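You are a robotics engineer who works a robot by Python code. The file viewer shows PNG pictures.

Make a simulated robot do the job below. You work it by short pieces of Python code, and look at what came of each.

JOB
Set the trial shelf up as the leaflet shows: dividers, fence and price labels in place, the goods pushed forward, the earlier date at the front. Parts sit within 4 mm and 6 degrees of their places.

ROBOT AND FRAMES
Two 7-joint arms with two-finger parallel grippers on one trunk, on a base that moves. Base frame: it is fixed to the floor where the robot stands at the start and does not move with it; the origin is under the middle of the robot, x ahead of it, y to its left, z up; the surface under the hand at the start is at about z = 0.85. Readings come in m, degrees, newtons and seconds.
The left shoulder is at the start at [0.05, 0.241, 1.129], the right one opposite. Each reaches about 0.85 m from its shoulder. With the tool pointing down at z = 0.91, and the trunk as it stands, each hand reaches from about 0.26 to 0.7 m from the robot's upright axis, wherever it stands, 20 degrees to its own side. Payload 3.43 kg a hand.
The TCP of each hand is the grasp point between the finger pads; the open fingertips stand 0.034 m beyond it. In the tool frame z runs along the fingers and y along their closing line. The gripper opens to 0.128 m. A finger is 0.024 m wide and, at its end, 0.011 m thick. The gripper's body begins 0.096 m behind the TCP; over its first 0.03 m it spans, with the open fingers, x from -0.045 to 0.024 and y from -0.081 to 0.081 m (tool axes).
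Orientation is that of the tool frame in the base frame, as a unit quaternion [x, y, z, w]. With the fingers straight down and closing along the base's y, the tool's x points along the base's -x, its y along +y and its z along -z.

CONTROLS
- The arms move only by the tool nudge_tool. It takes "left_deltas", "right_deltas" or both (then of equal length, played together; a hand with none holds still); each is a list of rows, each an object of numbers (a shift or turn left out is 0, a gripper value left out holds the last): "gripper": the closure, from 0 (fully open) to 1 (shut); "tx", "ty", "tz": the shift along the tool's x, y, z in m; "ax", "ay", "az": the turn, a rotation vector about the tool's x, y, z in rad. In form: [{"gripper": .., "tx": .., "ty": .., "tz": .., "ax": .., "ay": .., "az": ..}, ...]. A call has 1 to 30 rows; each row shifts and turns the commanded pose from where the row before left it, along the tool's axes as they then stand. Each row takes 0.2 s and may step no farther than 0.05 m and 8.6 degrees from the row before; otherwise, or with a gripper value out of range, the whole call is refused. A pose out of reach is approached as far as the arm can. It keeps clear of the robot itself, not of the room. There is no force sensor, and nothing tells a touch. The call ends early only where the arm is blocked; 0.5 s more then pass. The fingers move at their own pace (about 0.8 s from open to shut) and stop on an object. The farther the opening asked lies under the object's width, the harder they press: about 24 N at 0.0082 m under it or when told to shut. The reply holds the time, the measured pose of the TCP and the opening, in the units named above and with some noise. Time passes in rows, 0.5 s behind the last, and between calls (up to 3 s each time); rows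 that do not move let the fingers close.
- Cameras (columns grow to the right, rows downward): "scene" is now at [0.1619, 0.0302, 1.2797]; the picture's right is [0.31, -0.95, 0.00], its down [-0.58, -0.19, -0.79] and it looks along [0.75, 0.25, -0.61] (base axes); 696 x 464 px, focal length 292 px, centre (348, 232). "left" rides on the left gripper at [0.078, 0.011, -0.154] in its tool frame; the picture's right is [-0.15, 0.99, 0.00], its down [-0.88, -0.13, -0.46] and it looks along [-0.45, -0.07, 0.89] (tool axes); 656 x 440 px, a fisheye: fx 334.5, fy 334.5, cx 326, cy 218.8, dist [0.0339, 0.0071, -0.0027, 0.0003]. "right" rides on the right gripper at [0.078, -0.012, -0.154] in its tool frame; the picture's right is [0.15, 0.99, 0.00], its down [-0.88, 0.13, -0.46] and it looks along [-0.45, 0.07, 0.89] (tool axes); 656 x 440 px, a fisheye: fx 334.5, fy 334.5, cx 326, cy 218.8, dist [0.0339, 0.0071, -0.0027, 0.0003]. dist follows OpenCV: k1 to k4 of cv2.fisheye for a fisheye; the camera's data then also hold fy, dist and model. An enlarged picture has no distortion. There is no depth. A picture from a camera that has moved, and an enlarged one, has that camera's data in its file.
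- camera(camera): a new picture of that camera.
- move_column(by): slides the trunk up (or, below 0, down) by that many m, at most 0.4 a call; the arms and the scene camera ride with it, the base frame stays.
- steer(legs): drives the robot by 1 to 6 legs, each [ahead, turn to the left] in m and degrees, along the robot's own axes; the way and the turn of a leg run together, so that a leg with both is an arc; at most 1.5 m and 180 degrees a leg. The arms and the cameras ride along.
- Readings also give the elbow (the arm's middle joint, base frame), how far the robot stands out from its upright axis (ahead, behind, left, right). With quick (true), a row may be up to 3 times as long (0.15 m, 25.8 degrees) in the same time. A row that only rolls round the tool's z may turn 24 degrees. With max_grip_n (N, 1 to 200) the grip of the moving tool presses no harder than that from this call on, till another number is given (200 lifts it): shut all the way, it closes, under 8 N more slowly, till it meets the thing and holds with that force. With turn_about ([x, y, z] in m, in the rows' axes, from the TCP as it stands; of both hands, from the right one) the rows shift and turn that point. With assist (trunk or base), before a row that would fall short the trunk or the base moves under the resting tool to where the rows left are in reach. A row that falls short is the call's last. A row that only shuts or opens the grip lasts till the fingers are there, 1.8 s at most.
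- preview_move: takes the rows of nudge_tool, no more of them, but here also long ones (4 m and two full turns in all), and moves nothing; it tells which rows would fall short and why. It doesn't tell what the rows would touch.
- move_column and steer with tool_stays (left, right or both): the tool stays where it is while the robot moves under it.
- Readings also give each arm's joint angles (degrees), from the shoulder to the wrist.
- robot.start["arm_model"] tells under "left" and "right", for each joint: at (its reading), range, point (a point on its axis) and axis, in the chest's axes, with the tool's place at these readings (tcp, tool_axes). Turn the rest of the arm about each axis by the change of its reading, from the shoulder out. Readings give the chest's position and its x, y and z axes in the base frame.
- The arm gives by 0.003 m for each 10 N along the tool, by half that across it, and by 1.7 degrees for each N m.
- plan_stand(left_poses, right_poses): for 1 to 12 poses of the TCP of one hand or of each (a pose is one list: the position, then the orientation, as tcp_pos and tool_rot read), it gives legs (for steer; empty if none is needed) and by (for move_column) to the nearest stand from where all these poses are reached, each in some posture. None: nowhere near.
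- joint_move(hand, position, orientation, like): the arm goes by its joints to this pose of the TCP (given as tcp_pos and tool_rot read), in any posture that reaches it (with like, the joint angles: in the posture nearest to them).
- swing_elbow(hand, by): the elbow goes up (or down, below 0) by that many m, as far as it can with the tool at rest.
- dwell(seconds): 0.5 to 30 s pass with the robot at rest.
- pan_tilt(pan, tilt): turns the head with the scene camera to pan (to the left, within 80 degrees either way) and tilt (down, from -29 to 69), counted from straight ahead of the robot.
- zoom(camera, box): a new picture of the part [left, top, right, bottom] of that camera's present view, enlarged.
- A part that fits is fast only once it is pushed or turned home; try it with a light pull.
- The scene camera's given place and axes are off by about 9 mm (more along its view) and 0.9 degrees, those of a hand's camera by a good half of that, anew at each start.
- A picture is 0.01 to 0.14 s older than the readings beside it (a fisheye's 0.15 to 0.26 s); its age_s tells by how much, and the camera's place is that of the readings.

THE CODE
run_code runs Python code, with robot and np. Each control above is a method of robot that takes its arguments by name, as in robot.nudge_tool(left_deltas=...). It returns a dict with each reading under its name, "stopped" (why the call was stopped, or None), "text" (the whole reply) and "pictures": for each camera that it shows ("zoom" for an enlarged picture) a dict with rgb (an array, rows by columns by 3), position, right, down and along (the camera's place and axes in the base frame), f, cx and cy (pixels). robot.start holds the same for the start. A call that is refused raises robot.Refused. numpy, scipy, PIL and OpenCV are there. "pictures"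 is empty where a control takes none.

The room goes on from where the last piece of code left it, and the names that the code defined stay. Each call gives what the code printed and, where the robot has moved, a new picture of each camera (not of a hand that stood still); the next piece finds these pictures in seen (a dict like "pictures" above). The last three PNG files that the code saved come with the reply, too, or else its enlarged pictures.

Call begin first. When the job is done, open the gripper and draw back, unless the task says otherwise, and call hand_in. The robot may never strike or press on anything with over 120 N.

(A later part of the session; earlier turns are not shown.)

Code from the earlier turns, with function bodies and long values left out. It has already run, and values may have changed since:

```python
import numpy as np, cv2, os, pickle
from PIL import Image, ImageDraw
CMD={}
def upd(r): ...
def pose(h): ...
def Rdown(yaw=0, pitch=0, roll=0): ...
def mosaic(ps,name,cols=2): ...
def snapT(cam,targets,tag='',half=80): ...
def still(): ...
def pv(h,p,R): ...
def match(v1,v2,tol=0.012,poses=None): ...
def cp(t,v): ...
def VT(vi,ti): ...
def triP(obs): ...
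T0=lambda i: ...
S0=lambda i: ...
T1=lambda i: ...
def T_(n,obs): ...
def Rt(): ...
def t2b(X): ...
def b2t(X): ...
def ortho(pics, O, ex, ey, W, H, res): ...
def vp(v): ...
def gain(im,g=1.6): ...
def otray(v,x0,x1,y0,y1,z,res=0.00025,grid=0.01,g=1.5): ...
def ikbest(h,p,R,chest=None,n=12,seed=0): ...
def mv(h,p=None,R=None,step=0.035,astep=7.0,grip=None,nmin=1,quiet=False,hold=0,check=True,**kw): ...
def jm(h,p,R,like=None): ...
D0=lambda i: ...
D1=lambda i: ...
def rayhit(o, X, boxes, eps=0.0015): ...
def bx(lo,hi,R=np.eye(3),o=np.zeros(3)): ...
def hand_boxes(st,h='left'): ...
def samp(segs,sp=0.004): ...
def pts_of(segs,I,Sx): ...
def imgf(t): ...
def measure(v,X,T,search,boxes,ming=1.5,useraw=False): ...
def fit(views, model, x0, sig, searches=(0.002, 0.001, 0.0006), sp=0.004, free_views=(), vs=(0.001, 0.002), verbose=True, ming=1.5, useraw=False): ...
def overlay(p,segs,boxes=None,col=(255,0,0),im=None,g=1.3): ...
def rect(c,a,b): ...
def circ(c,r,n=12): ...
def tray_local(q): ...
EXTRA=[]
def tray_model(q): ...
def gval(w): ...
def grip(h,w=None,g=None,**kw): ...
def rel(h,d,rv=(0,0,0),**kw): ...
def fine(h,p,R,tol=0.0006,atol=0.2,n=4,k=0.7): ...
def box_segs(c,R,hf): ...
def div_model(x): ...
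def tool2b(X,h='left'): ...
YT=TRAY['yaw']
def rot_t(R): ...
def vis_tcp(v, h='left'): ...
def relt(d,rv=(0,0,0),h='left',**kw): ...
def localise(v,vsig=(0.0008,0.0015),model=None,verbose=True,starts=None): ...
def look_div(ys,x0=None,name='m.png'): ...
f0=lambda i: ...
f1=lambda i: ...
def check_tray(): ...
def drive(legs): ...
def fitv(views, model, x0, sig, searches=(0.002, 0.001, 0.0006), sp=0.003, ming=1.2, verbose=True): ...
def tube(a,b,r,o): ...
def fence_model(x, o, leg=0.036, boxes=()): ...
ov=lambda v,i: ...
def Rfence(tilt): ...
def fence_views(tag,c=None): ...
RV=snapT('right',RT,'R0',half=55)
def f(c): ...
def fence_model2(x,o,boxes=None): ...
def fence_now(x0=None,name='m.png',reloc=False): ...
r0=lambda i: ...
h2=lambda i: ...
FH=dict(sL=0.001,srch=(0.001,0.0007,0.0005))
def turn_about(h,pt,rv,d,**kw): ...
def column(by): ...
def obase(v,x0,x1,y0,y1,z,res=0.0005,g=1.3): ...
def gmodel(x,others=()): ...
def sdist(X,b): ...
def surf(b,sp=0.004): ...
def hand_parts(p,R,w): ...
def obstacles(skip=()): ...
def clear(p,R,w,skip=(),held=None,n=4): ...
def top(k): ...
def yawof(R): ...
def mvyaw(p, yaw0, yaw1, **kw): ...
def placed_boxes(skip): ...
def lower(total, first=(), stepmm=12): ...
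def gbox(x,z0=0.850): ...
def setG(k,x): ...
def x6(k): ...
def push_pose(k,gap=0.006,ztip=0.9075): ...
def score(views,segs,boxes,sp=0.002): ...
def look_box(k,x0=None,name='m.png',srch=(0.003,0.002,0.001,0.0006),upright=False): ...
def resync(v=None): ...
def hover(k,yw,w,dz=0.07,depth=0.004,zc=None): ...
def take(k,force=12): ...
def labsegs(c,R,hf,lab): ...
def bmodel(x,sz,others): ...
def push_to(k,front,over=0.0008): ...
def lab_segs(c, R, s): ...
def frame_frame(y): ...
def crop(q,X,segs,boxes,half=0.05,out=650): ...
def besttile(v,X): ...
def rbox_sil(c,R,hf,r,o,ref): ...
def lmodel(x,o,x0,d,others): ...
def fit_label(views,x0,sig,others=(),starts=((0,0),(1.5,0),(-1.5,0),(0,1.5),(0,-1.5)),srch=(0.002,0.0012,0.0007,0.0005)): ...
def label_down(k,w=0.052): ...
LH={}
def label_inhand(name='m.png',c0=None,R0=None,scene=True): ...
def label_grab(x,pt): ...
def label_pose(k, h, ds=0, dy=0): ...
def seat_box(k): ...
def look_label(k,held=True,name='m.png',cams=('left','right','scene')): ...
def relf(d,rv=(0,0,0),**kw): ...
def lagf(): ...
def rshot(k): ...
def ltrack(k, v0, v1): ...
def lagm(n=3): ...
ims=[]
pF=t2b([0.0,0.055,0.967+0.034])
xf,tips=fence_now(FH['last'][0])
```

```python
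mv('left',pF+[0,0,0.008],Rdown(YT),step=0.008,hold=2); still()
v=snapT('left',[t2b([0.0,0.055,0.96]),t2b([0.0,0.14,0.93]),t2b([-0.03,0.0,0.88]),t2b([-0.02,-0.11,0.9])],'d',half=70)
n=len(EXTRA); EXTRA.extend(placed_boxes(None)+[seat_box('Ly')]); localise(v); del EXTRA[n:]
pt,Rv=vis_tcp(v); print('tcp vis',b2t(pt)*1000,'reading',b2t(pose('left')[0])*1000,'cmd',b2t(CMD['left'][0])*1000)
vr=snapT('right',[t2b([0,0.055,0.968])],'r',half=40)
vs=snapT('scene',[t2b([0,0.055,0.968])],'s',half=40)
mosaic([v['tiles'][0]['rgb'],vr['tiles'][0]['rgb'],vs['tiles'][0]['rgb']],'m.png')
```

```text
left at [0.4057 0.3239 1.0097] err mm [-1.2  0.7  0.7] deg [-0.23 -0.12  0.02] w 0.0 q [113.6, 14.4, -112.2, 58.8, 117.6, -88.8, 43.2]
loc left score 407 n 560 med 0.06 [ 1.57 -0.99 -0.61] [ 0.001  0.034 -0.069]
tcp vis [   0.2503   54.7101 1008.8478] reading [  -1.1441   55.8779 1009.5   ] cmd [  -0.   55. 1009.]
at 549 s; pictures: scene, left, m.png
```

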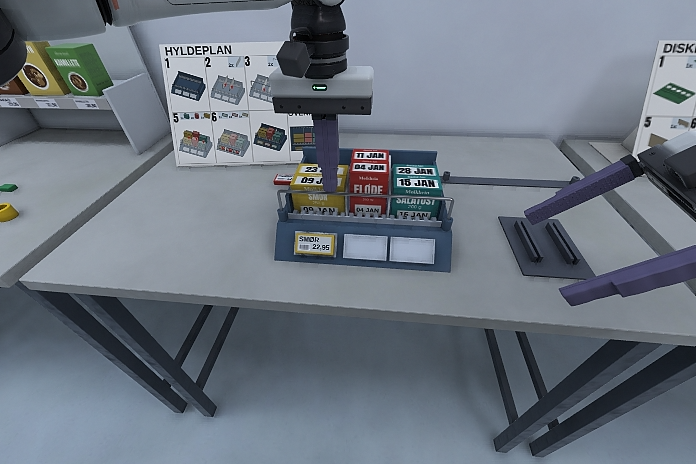

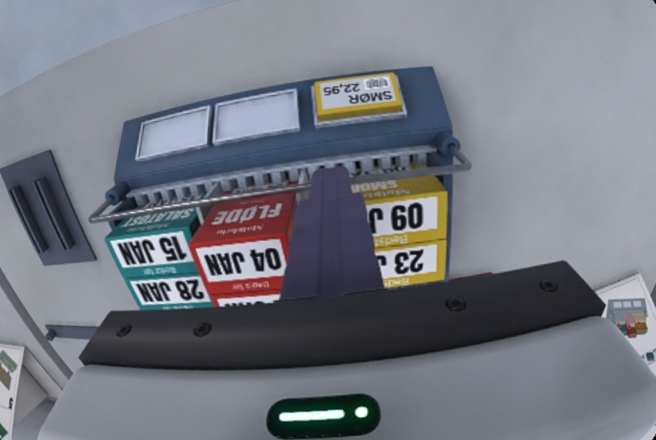

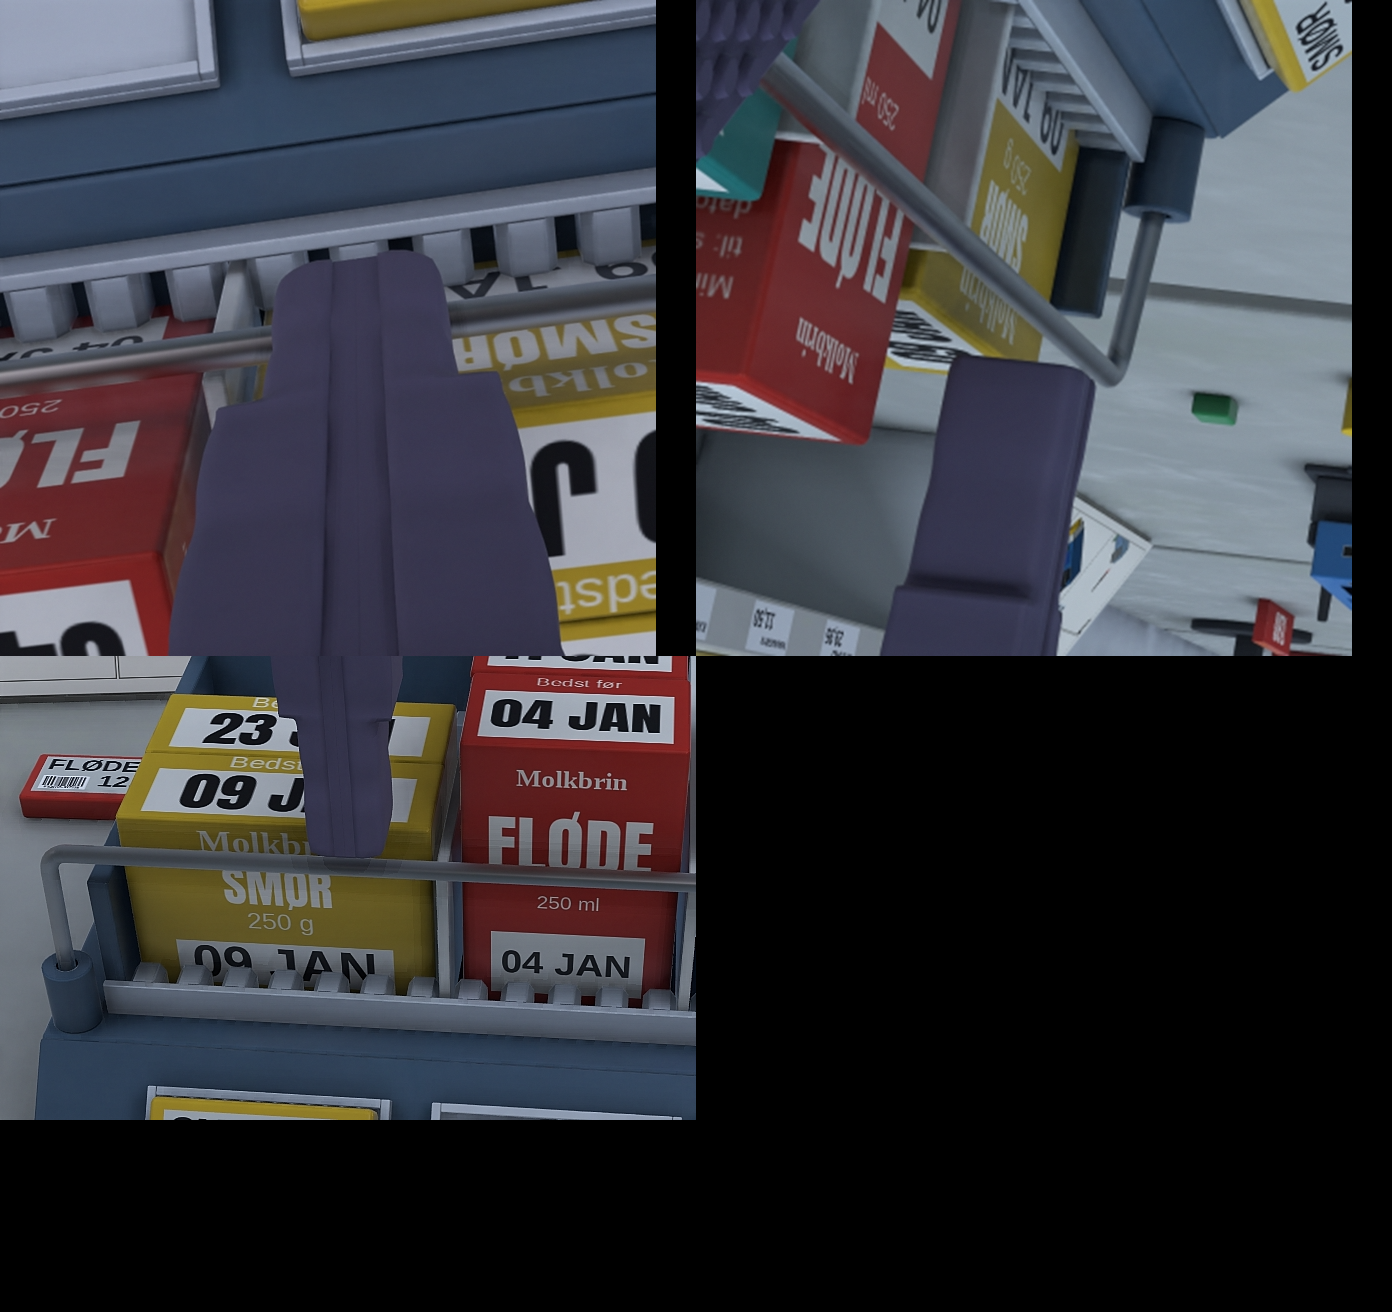

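```python
def lagt(n=1):
    o=[]
    for i in range(n):
        upd(robot.dwell(seconds=0.5)); o.append(Rt().inv().apply(pose('left')[0]-CMD['left'][0])*1000)
    return np.mean(o,0)
relt([-1.0,0,-5],step=0.004,quiet=True,check=False,hold=1); e0=lagt(3); print(e0)
tz=-5
for d in (-2,-1.5,-1.2):
    relt([0,0,d],step=0.004,quiet=True,check=False,hold=1); tz+=d; print(tz,(lagt()-e0).round(1))
relt([-3.2,0,0],step=0.001,quiet=True,check=False,hold=1); print((lagt()-e0).round(1))
xf,tips=fence_now(xf*np.r_[1,1,1,1,0.3,1,1,1,1]-np.r_[0.002,0,0,0,0,0,0,0,0])
```

```text
[-0.2736  0.4185  0.7667]
-7 [-0.6  0.7 -0.7]
-8.5 [-0.3  0.1 -0.1]
-9.7 [ 0.2  1.2 -0.7]
[0.9 1.1 0.2]
loc scene score 365 n 660 med 0.10 [-0.04 -0.32 -0.63] [ 0.031 -0.019  0.011]
loc right score 259 n 422 med 0.09 [ 0.8  -0.28 -0.91] [ 0.052 -0.041 -0.002]
fitv: [(206, 0.09), (310, 0.08)]
bar [  3.3108   0.3478 963.5712] rot [-0.017   3.4622 -0.0039] r,L [ 2.7637 62.1999] 
 tipL-hole [ -0.44   0.32 -22.06] tipR-hole [ -0.45   0.34 -21.97]
at 556 s; pictures: scene, left, m.png
```

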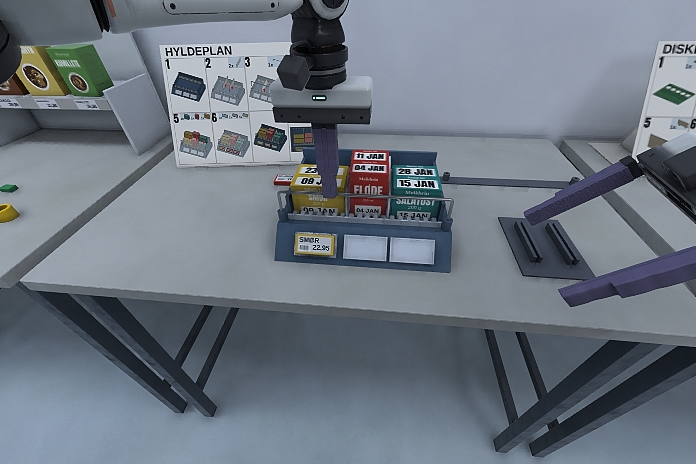

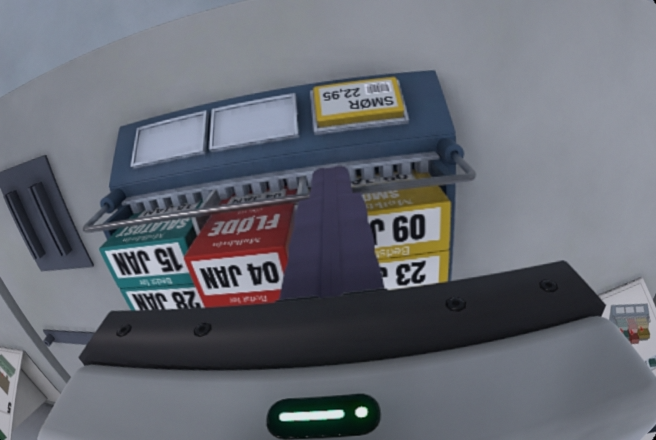

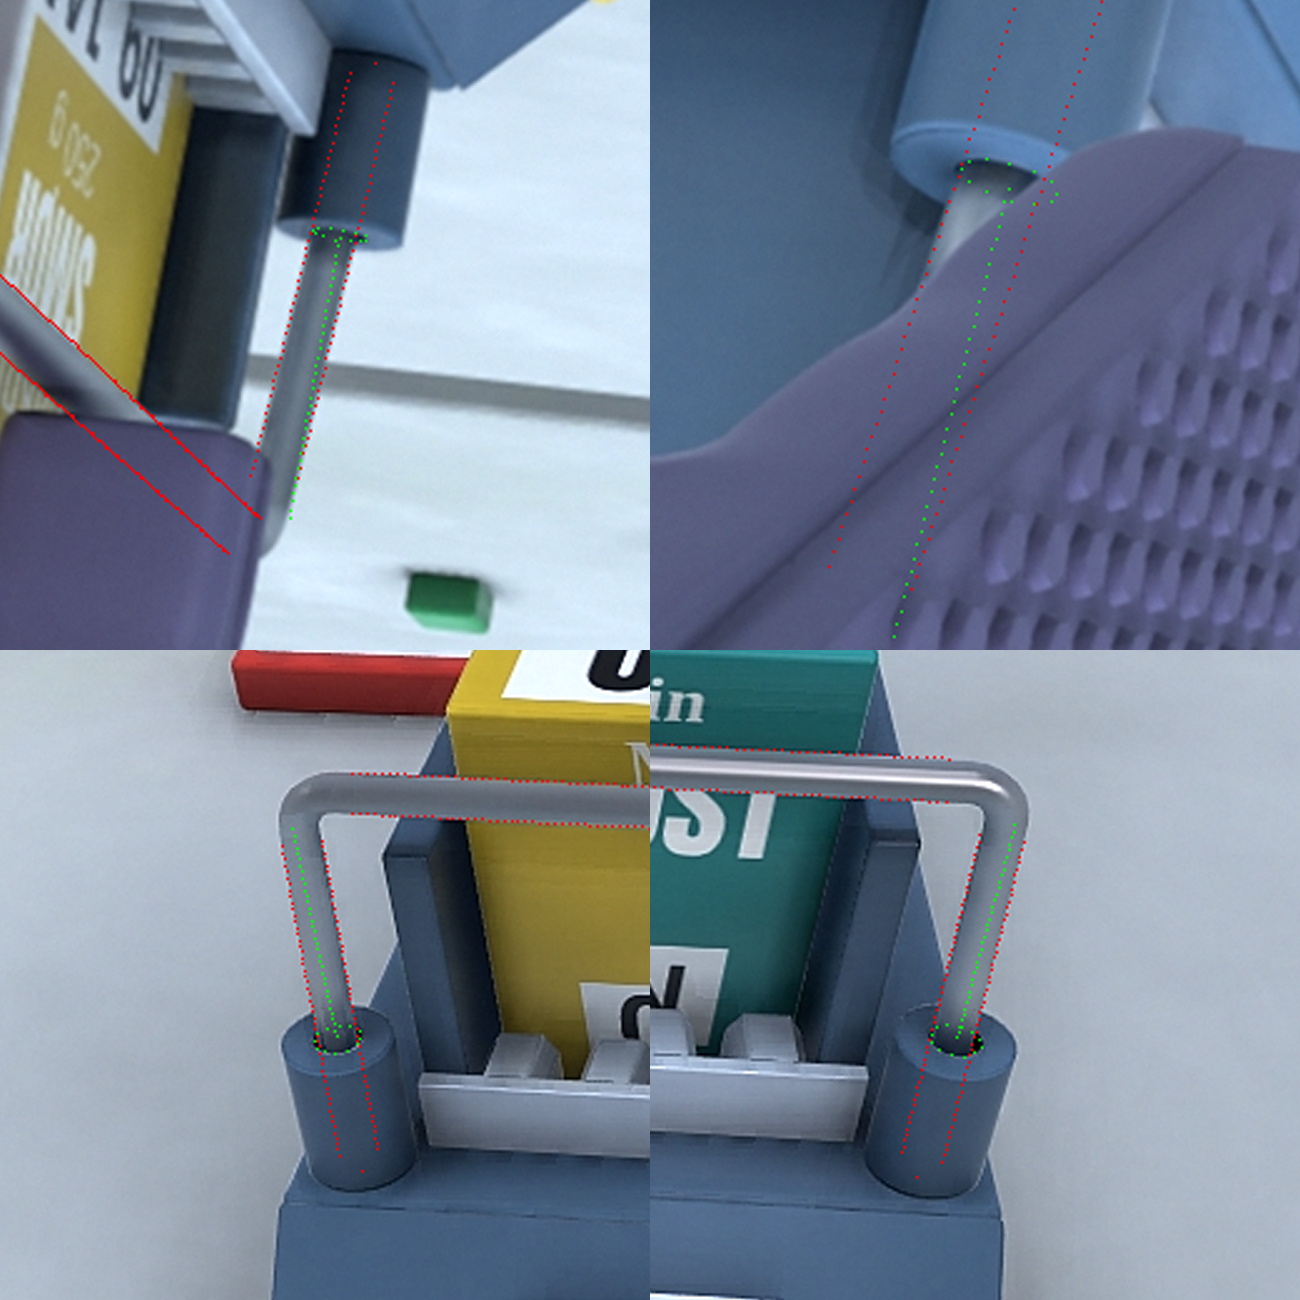

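```python
relt([3.2,0,0],step=0.002,quiet=True,check=False,hold=1); print((lagt()-e0).round(1))
for i in range(6):
    relt([0,0,-1.0],step=0.004,quiet=True,check=False,hold=1); tz-=1; l=lagt()-e0; print(tz,l.round(1))
    if l[2]>1.2: break
vr=snapT('right',[t2b([0,0.055,0.968])],'r',half=25)
vs=snapT('scene',[t2b([0,0.055,0.968])],'s',half=25)
mosaic([vr['tiles'][0]['rgb'],vs['tiles'][0]['rgb']],'m.png')
```

```text
[0.4 1.1 0.4]
-10.7 [0.5 0.4 0.9]
-11.7 [0.4 0.3 1.8]
at 560 s; pictures: scene, m.png
```

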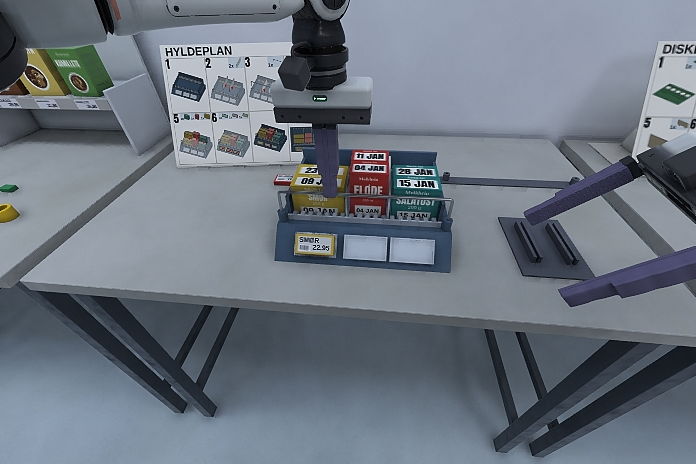

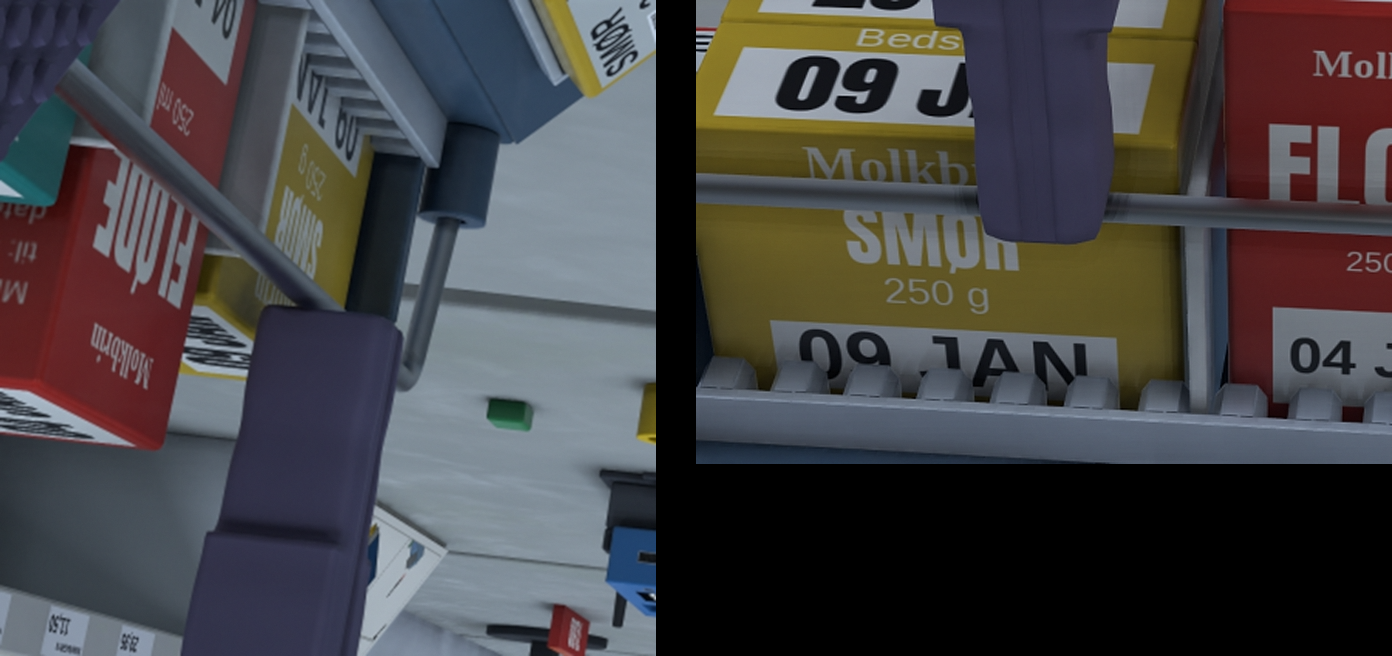

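```python
relt([-3.3,0,0],step=0.001,quiet=True,check=False,hold=1); print((lagt()-e0).round(1))
xu=xf.copy(); xu[0]-=0.002; xu[4]*=0.3
xf,tips=fence_now(xu)
```

```text
[0.5 0.7 0.5]
loc scene score 361 n 658 med 0.10 [ 0.04 -0.32 -0.59] [ 0.027 -0.015  0.006]
loc right score 262 n 425 med 0.08 [ 0.97 -0.17 -0.68] [ 0.04   0.028 -0.012]
fitv: [(198, 0.1), (310, 0.11)]
bar [  1.6159   0.2546 963.1619] rot [-0.0221  2.2403  0.014 ] r,L [ 2.7879 62.1999] 
 tipL-hole [ -0.85   0.28 -22.55] tipR-hole [ -0.78   0.18 -22.43]
at 561 s; pictures: scene, m.png
```

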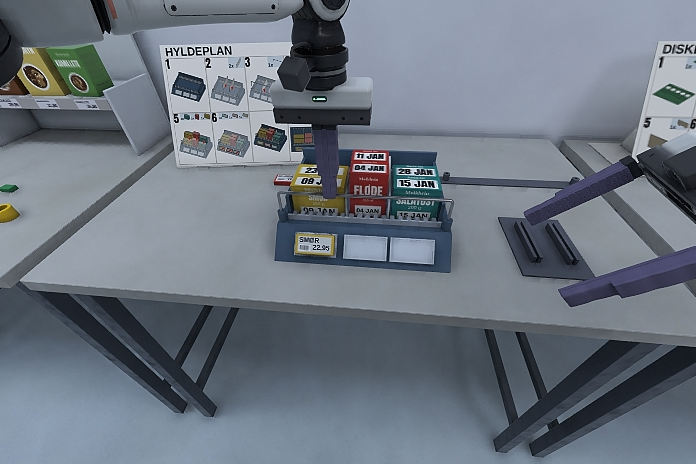

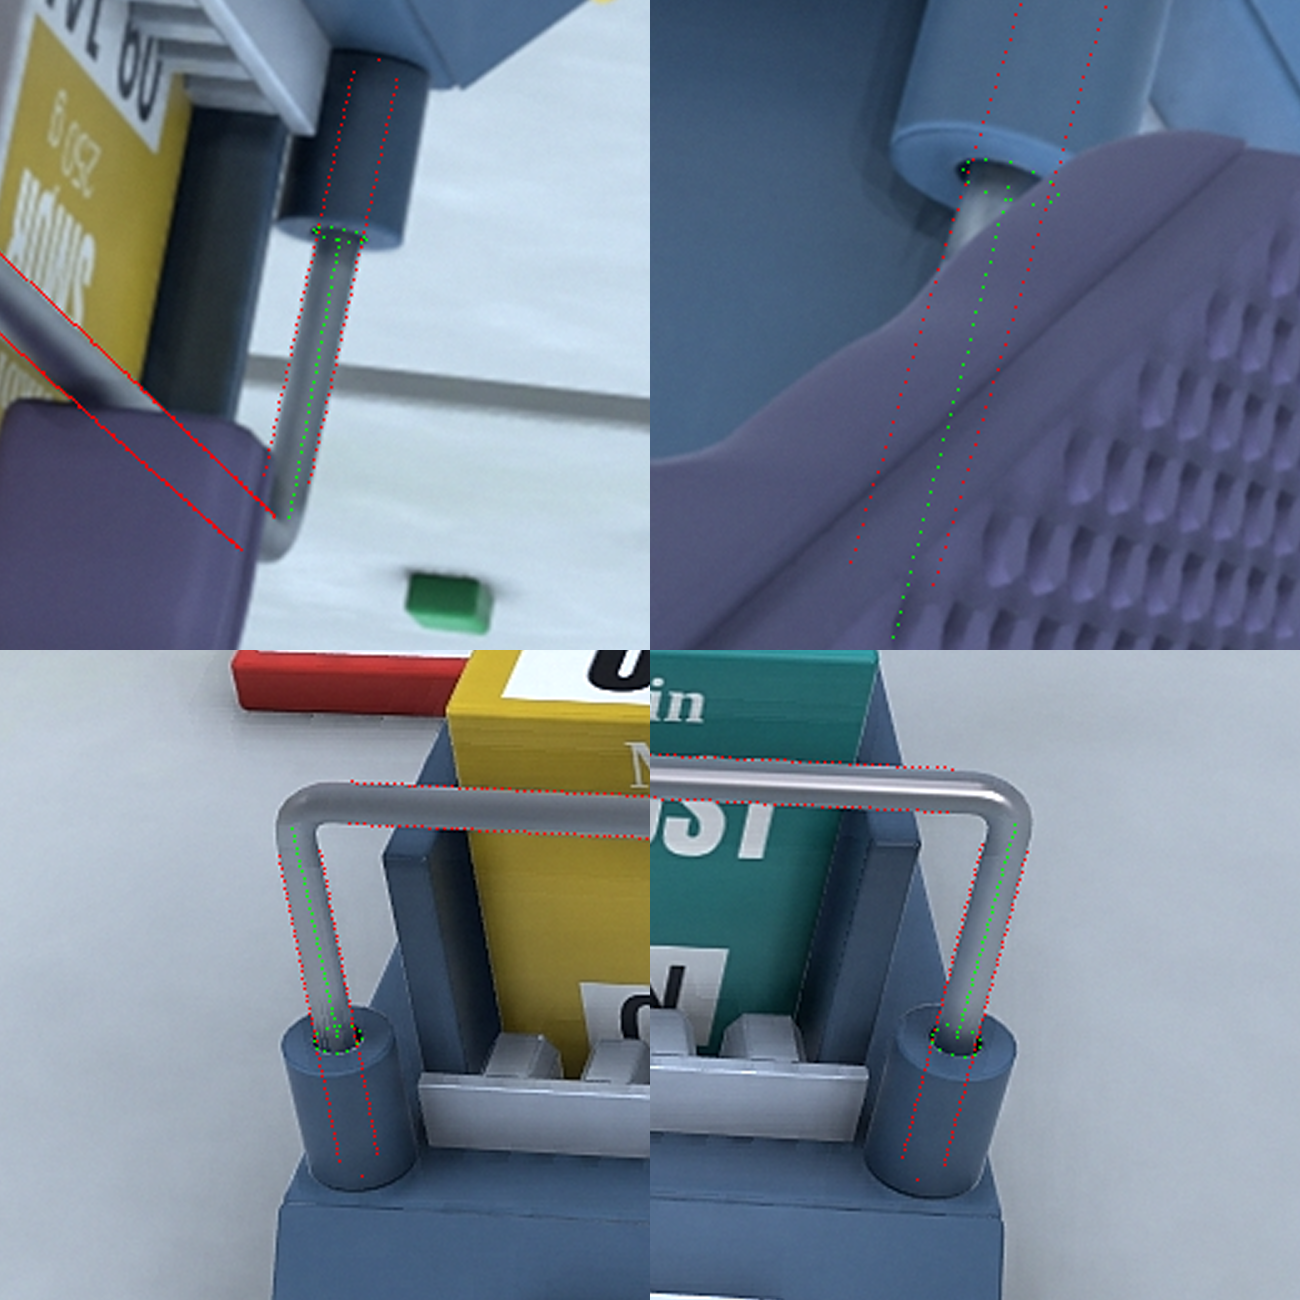

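```python
relt([0,0,-0.8],step=0.001,quiet=True,check=False,hold=1); tz-=0.8
relt([-1.5,0,0],step=0.001,quiet=True,check=False,hold=1); print((lagt()-e0).round(1))
xu=xf.copy(); xu[0]-=0.0012; xu[4]*=0.5
xf,tips=fence_now(xu)
for i in range(4):
    relt([0,0,-2.0],step=0.002,quiet=True,check=False,hold=1); tz-=2; l=lagt()-e0; print(tz,l.round(1))
    xf,tips=fence_now(xf)
```

```text
[1.1 0.8 1.5]
loc scene score 365 n 663 med 0.11 [-0.08 -0.39 -0.65] [ 0.036 -0.027  0.009]
loc right score 255 n 426 med 0.09 [ 0.81 -0.11 -0.48] [ 0.029  0.077 -0.047]
fitv: [(196, 0.1), (309, 0.13)]
bar [  0.3426   0.3041 963.3049] rot [-0.075   0.8781 -0.0479] r,L [ 2.781  62.1999] 
 tipL-hole [ -0.49   0.3  -22.58] tipR-hole [ -0.73   0.15 -22.19]
-14.5 [1.  0.8 3.5]
loc scene score 363 n 662 med 0.10 [-0.14 -0.25 -0.72] [ 0.031 -0.037 -0.002]
loc right score 255 n 425 med 0.09 [ 0.79 -0.14 -0.53] [ 0.027  0.06  -0.045]
fitv: [(200, 0.11), (309, 0.12)]
bar [  0.231    0.3102 963.3777] rot [-0.0869  0.7529 -0.071 ] r,L [ 2.7837 62.1998] 
 tipL-hole [ -0.4    0.29 -22.54] tipR-hole [ -0.77   0.15 -22.09]
-16.5 [1.  0.8 5.4]
loc scene score 361 n 664 med 0.11 [-0.05 -0.26 -0.73] [ 0.029 -0.024 -0.003]
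loc right score 255 n 421 med 0.08 [ 0.79 -0.13 -0.5 ] [ 0.029  0.079 -0.046]
fitv: [(202, 0.12), (309, 0.13)]
bar [  0.8047   0.2342 963.0442] rot [-0.045   1.5669 -0.0081] r,L [ 2.788  62.1998] 
 tipL-hole [ -0.88   0.28 -22.75] tipR-hole [ -0.92   0.09 -22.51]
-18.5 [1.2 0.9 7.4]
loc scene score 364 n 667 med 0.10 [-0.03 -0.48 -0.61] [ 0.044 -0.018  0.012]
loc right score 257 n 421 med 0.09 [0.76 0.05 1.38] [-0.006  0.189 -0.059]
fitv: [(199, 0.1), (309, 0.14)]
bar [  0.8664   0.2773 963.2025] rot [-0.0597  1.4862 -0.0219] r,L [ 2.7907 62.1998] 
 tipL-hole [ -0.69   0.31 -22.63] tipR-hole [ -0.8    0.12 -22.32]
-20.5 [ 1.2 -0.3  9.8]
loc scene score 364 n 666 med 0.10 [ 0.03 -0.14 -0.53] [ 0.022 -0.004 -0.01 ]
loc right score 254 n 420 med 0.08 [ 0.15 -0.15  1.49] [-0.013  0.167 -0.113]
fitv: [(198, 0.1), (308, 0.11)]
bar [  1.5816   0.2421 963.0521] rot [-0.0488  2.277  -0.0204] r,L [ 2.7887 62.1997] 
 tipL-hole [ -0.84   0.3  -22.73] tipR-hole [ -0.94   0.08 -22.47]
at 567 s; pictures: scene, m.png
```

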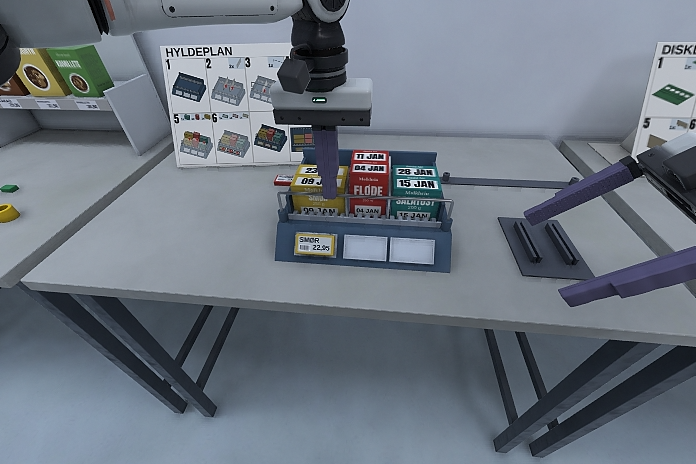

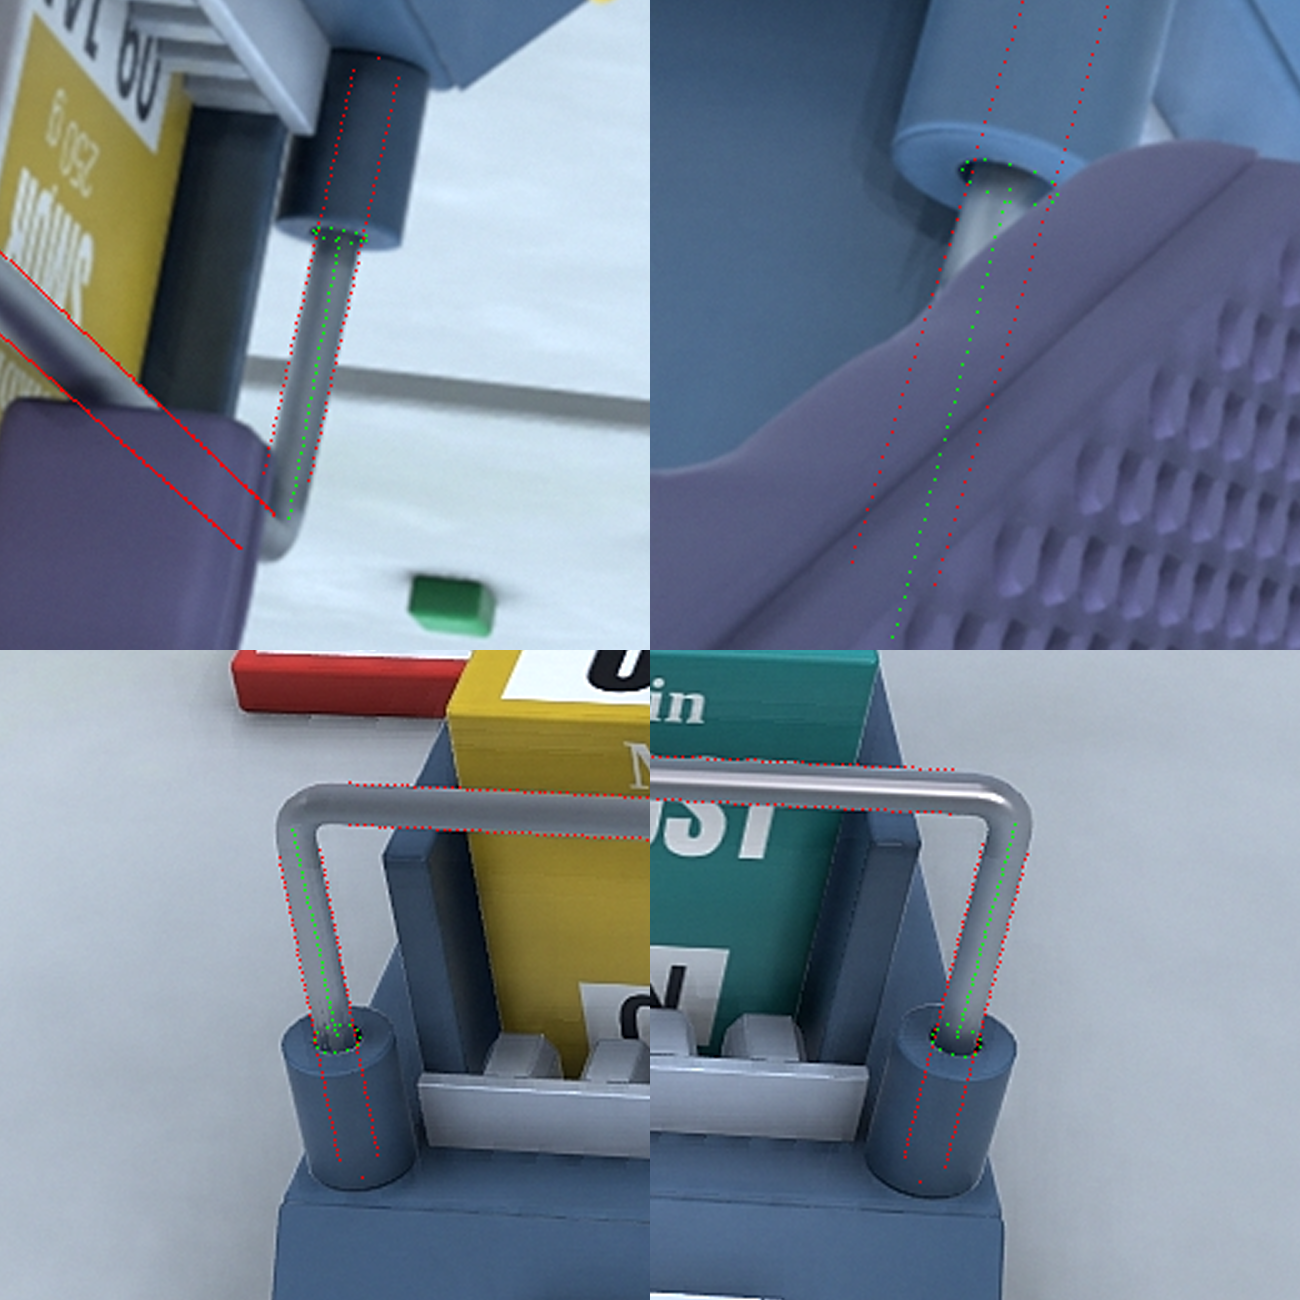

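```python
relt([0,0,7.5],step=0.002,quiet=True,check=False,hold=1); tz+=7.5; print(tz,(lagt()-e0).round(1))
xf,tips=fence_now(xf)
relt([0,0,4],step=0.0007,quiet=True,check=False,hold=1); tz+=4
relt([0,0,25],step=0.01,quiet=True,check=False,hold=1); upd(robot.dwell(seconds=3))
xf,tips=fence_now(xf)
xf,tips=fence_now(xf)
```

```text
-13.0 [-0.8  1.   1.3]
loc scene score 364 n 668 med 0.11 [-0.11 -0.26 -0.7 ] [ 0.028 -0.025  0.003]
loc right score 252 n 422 med 0.09 [ 1.91 -0.37  0.93] [-0.045  0.186 -0.041]
fitv: [(197, 0.15), (308, 0.14)]
bar [  0.317    0.1475 962.9097] rot [0.0453 0.6917 0.1031] r,L [ 2.7999 62.1997] 
 tipL-hole [ -0.7    0.37 -22.67] tipR-hole [ -0.17   0.03 -22.91]
loc scene score 367 n 664 med 0.10 [-0.26 -0.52 -0.78] [ 0.051 -0.045  0.02 ]
loc right score 264 n 440 med 0.09 [ 1.37 -0.56  0.9 ] [-0.042  0.123 -0.074]
fitv: [(296, 0.12), (344, 0.1)]
bar [ -0.0064   0.1753 963.2867] rot [0.0416 0.0228 0.0541] r,L [ 2.7986 62.1997] 
 tipL-hole [ -0.17   0.39 -22.3 ] tipR-hole [  0.11   0.05 -22.52]
loc scene score 366 n 665 med 0.10 [-0.21 -0.47 -0.76] [ 0.048 -0.04   0.015]
loc right score 260 n 435 med 0.09 [ 1.31 -0.62  0.86] [-0.039  0.102 -0.073]
fitv: [(306, 0.12), (343, 0.1)]
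bar [ -0.0804   0.1755 963.3411] rot [ 0.0048  0.2805 -0.0024] r,L [ 2.7959 62.1997] 
 tipL-hole [ -0.38   0.33 -22.35] tipR-hole [ -0.39   0.03 -22.37]
at 574 s; pictures: scene, left, m.png
```

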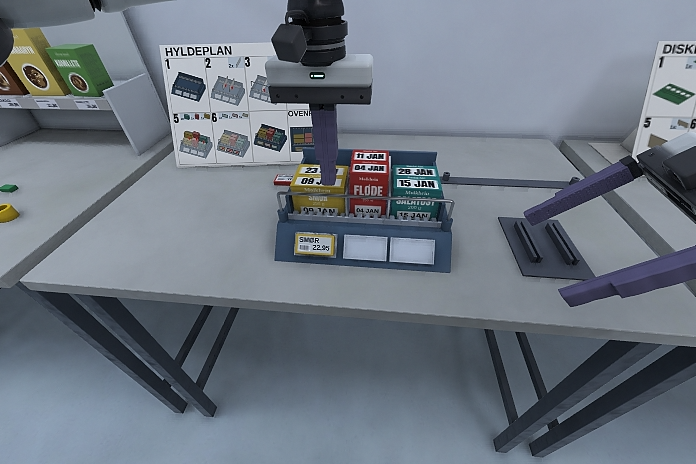

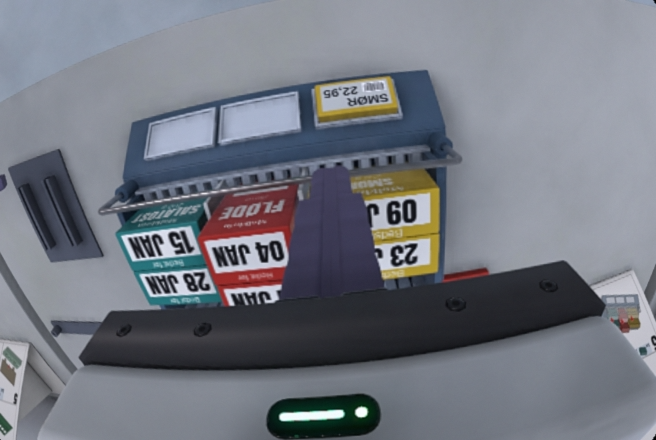

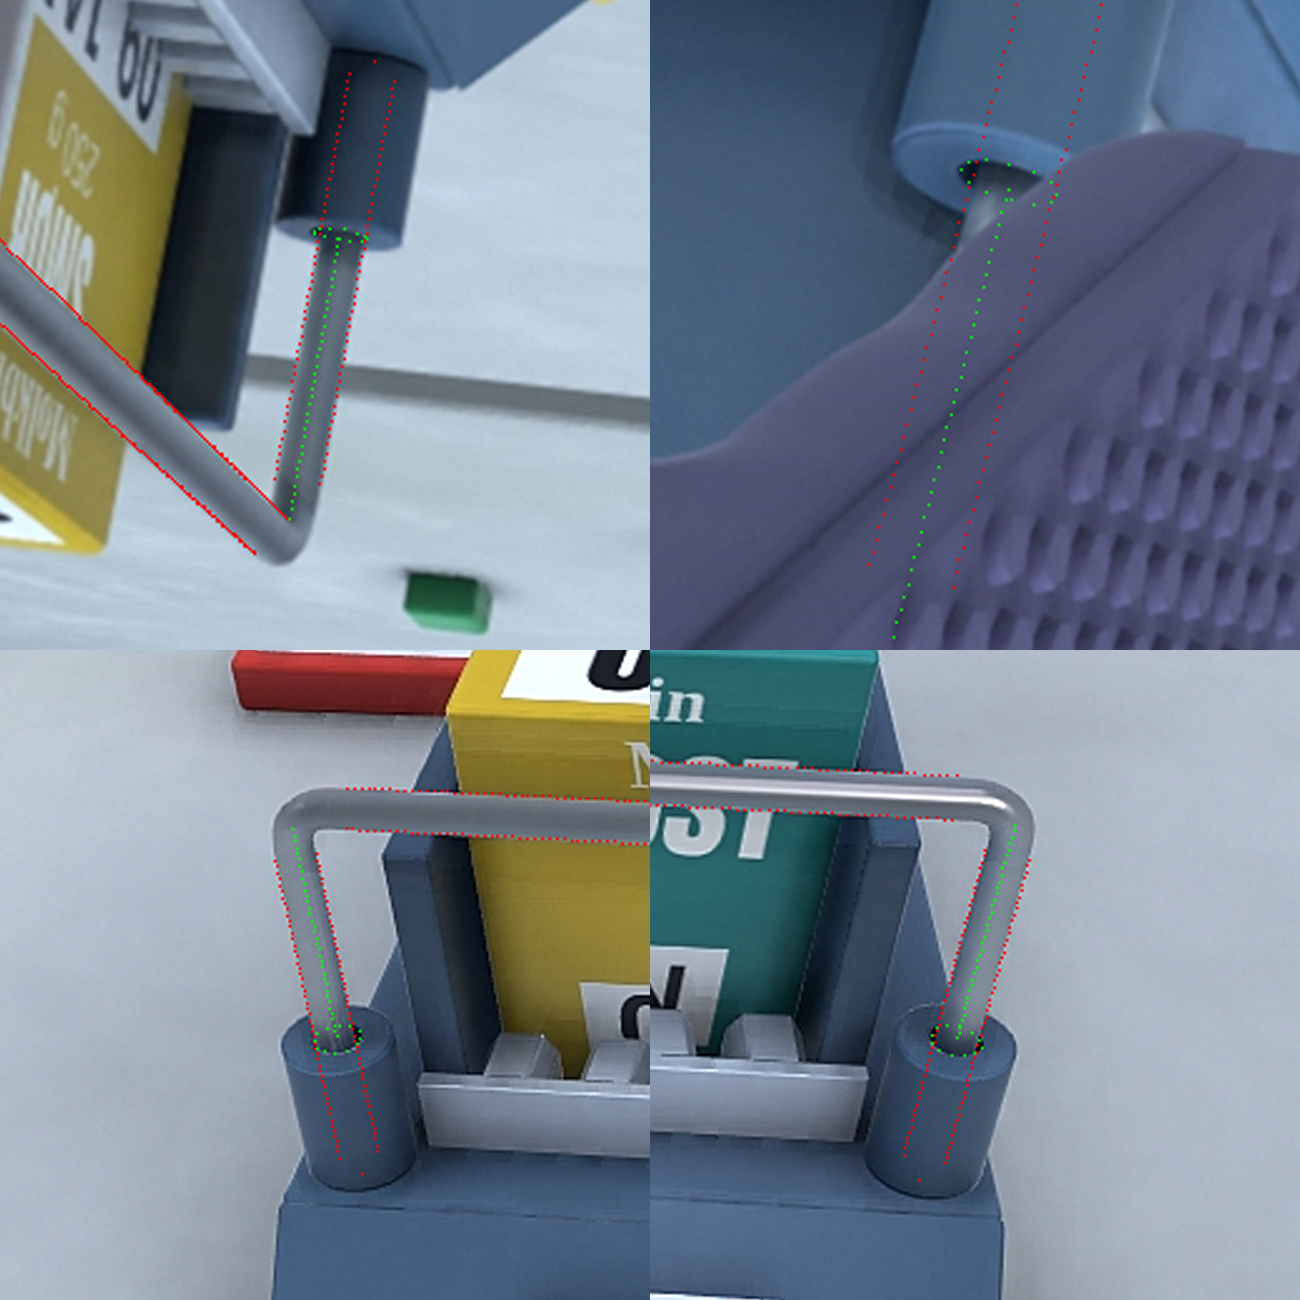

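```python
relt([2,0,-25],step=0.01,quiet=True,check=False,hold=1); print(tz,(lagt()-e0).round(1))
for i in range(5):
    relt([0,0,-1.0],step=0.004,quiet=True,check=False,hold=1); tz-=1; l=lagt()-e0; print(tz,l.round(1))
    if l[2]>0.9: break
xf,tips=fence_now(xf)
for i in range(2):
    relt([1.2,0,0],step=0.001,quiet=True,check=False,hold=1); print((lagt()-e0).round(1))
    xf,tips=fence_now(xf)
```

```text
-9.0 [2.2 1.2 0.8]
-10.0 [ 0.7  1.3 -0.2]
-11.0 [1.4 1.3 0.4]
-12.0 [1.3 1.3 1.4]
loc scene score 360 n 666 med 0.11 [-0.15 -0.48 -0.66] [ 0.043 -0.027  0.011]
loc right score 203 n 434 med 0.13 [ 2.69  2.08 -0.98] [ 0.044 -0.001  0.102]
fitv: [(193, 0.3), (307, 0.11)]
bar [ -0.3476  -0.0668 963.1654] rot [ 0.1653 -0.1667  0.2063] r,L [ 2.7972 62.1996] 
 tipL-hole [ -0.7    0.22 -22.1 ] tipR-hole [  0.37   0.   -22.96]
[1.  0.6 0.4]
loc scene score 364 n 663 med 0.10 [-0.12 -0.5  -0.69] [ 0.045 -0.032  0.01 ]
loc right score 255 n 424 med 0.09 [ 1.44 -0.47  0.9 ] [-0.042  0.149 -0.073]
fitv: [(199, 0.1), (310, 0.12)]
bar [  0.9138   0.1429 963.0075] rot [0.033  0.976  0.0913] r,L [ 2.7995 62.1996] 
 tipL-hole [ -0.38   0.35 -22.6 ] tipR-hole [  0.09   0.01 -22.77]
[0.3 0.2 0.1]
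loc scene score 363 n 668 med 0.11 [-0.01 -0.51 -0.63] [ 0.048 -0.018  0.016]
loc right score 258 n 424 med 0.08 [ 1.4  -0.42  0.95] [-0.052  0.149 -0.079]
fitv: [(199, 0.12), (309, 0.09)]
bar [  1.7947  -0.0388 963.2137] rot [-0.0372  2.169  -0.0385] r,L [ 2.7707 62.1996] 
 tipL-hole [ -0.46   0.04 -22.54] tipR-hole [ -0.66  -0.19 -22.34]
at 581 s; pictures: scene, left, m.png
```

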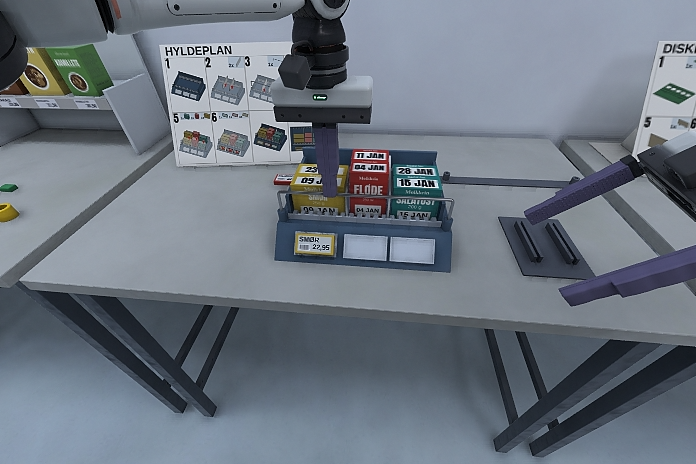

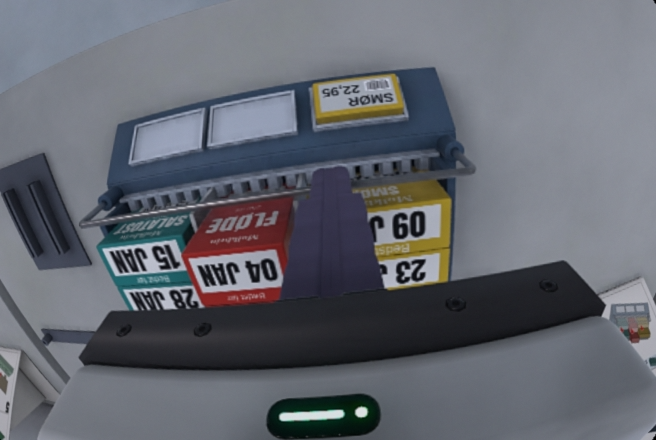

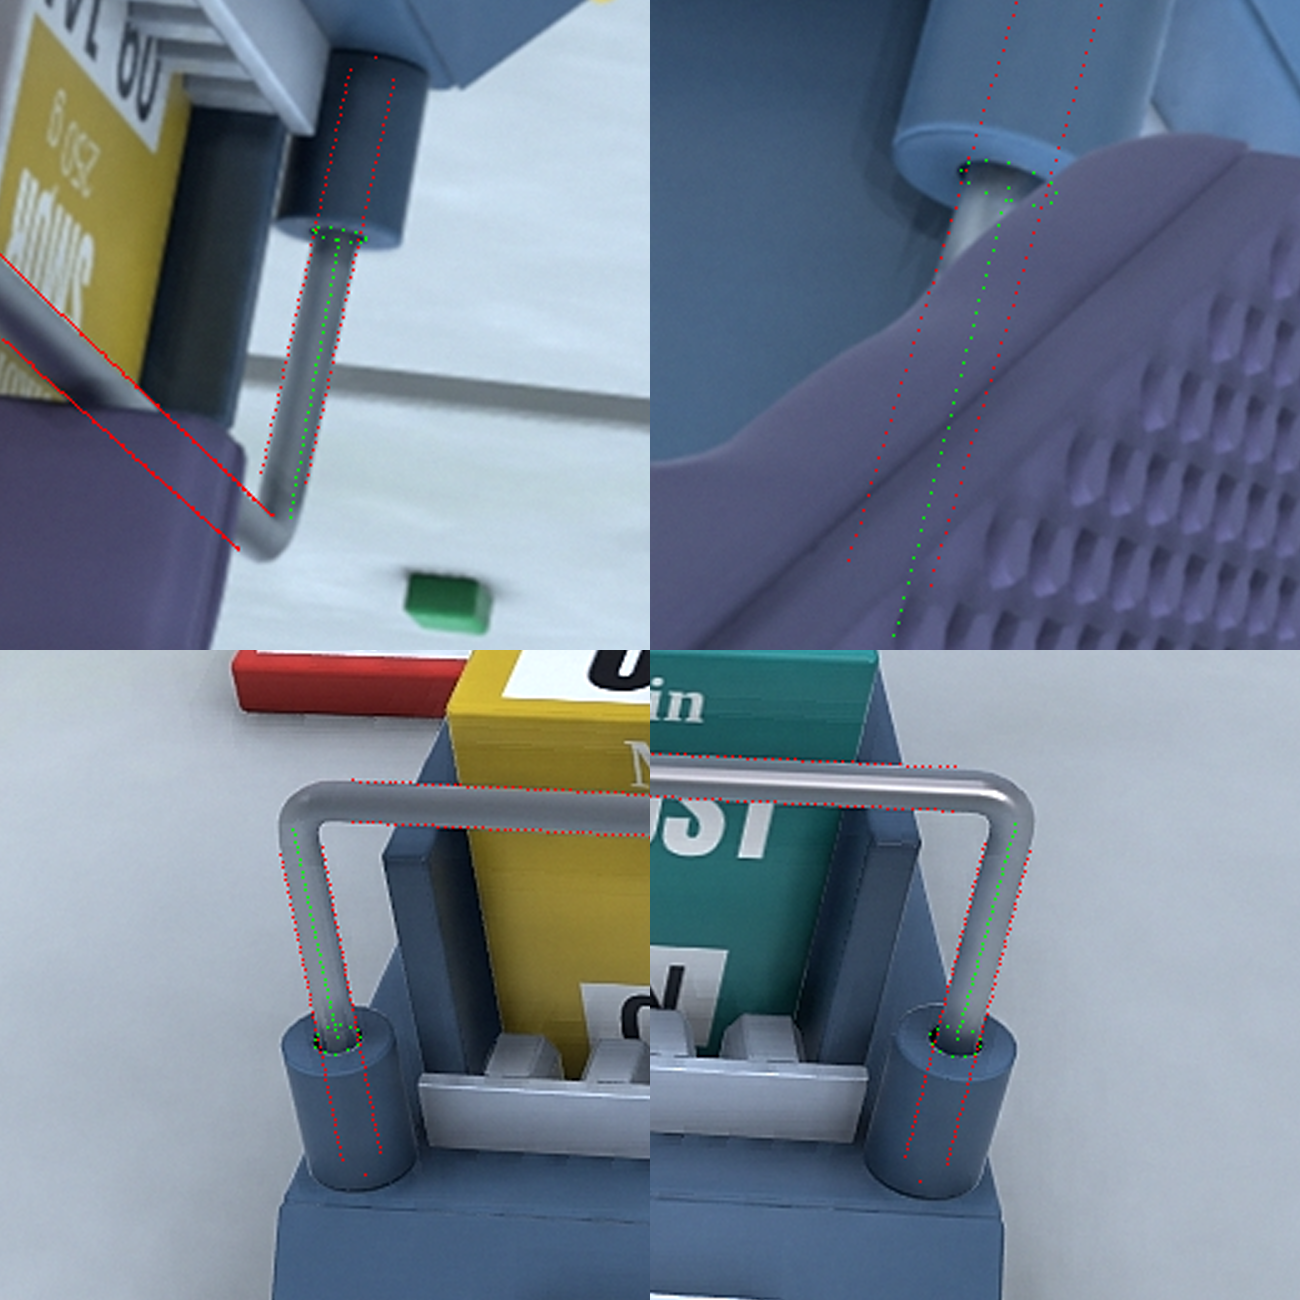

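```python
relt([0,0,-0.6],step=0.004,quiet=True,check=False,hold=1); tz-=0.6
relt([1.9,0,0],step=0.001,quiet=True,check=False,hold=1); print((lagt()-e0).round(1), b2t(pose('left')[0])*1000)
xu=xf.copy(); xu[0]+=0.001; xu[4]*=1.4
xf,tips=fence_now(xu)
relt([0,0,4],step=0.0007,quiet=True,check=False,hold=1); tz+=4
relt([-3,0,6],step=0.004,quiet=True,check=False,hold=1); tz+=6; upd(robot.dwell(seconds=2))
xu=xf.copy(); xu[0]-=0.001; xu[4]*=0.7
xf,tips=fence_now(xu)
xf,tips=fence_now(xf)
```

```text
[0.5 0.  1.3] [  0.733   55.4577 998.5   ]
loc scene score 366 n 665 med 0.10 [-0.09 -0.43 -0.6 ] [ 0.039 -0.022  0.005]
loc right score 262 n 423 med 0.08 [ 1.41 -0.88  1.  ] [-0.044  0.129 -0.051]
fitv: [(199, 0.1), (310, 0.08)]
bar [  3.1301  -0.1339 963.3039] rot [-0.0186  3.2191 -0.0127] r,L [ 2.7524 62.1995] 
 tipL-hole [ -0.33  -0.07 -22.35] tipR-hole [ -0.39  -0.24 -22.25]
loc scene score 371 n 669 med 0.10 [-0.07 -0.36 -0.57] [ 0.039 -0.021  0.007]
loc right score 265 n 432 med 0.08 [ 1.39 -0.52  0.95] [-0.049  0.128 -0.076]
fitv: [(245, 0.11), (310, 0.09)]
bar [  3.7248  -0.0932 963.4895] rot [-0.0239  3.8507 -0.037 ] r,L [ 2.7541 62.1995] 
 tipL-hole [ -0.36  -0.06 -22.14] tipR-hole [ -0.55  -0.17 -22.  ]
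loc scene score 370 n 668 med 0.10 [-0.09 -0.35 -0.59] [ 0.037 -0.023  0.006]
loc right score 263 n 438 med 0.09 [ 1.4  -0.58  0.89] [-0.044  0.116 -0.071]
fitv: [(245, 0.11), (310, 0.09)]
bar [  3.7343  -0.1003 963.4818] rot [-0.0195  3.8559 -0.0296] r,L [ 2.7566 62.1995] 
 tipL-hole [ -0.37  -0.06 -22.13] tipR-hole [ -0.52  -0.18 -22.02]
at 587 s; pictures: scene, left, m.png
```

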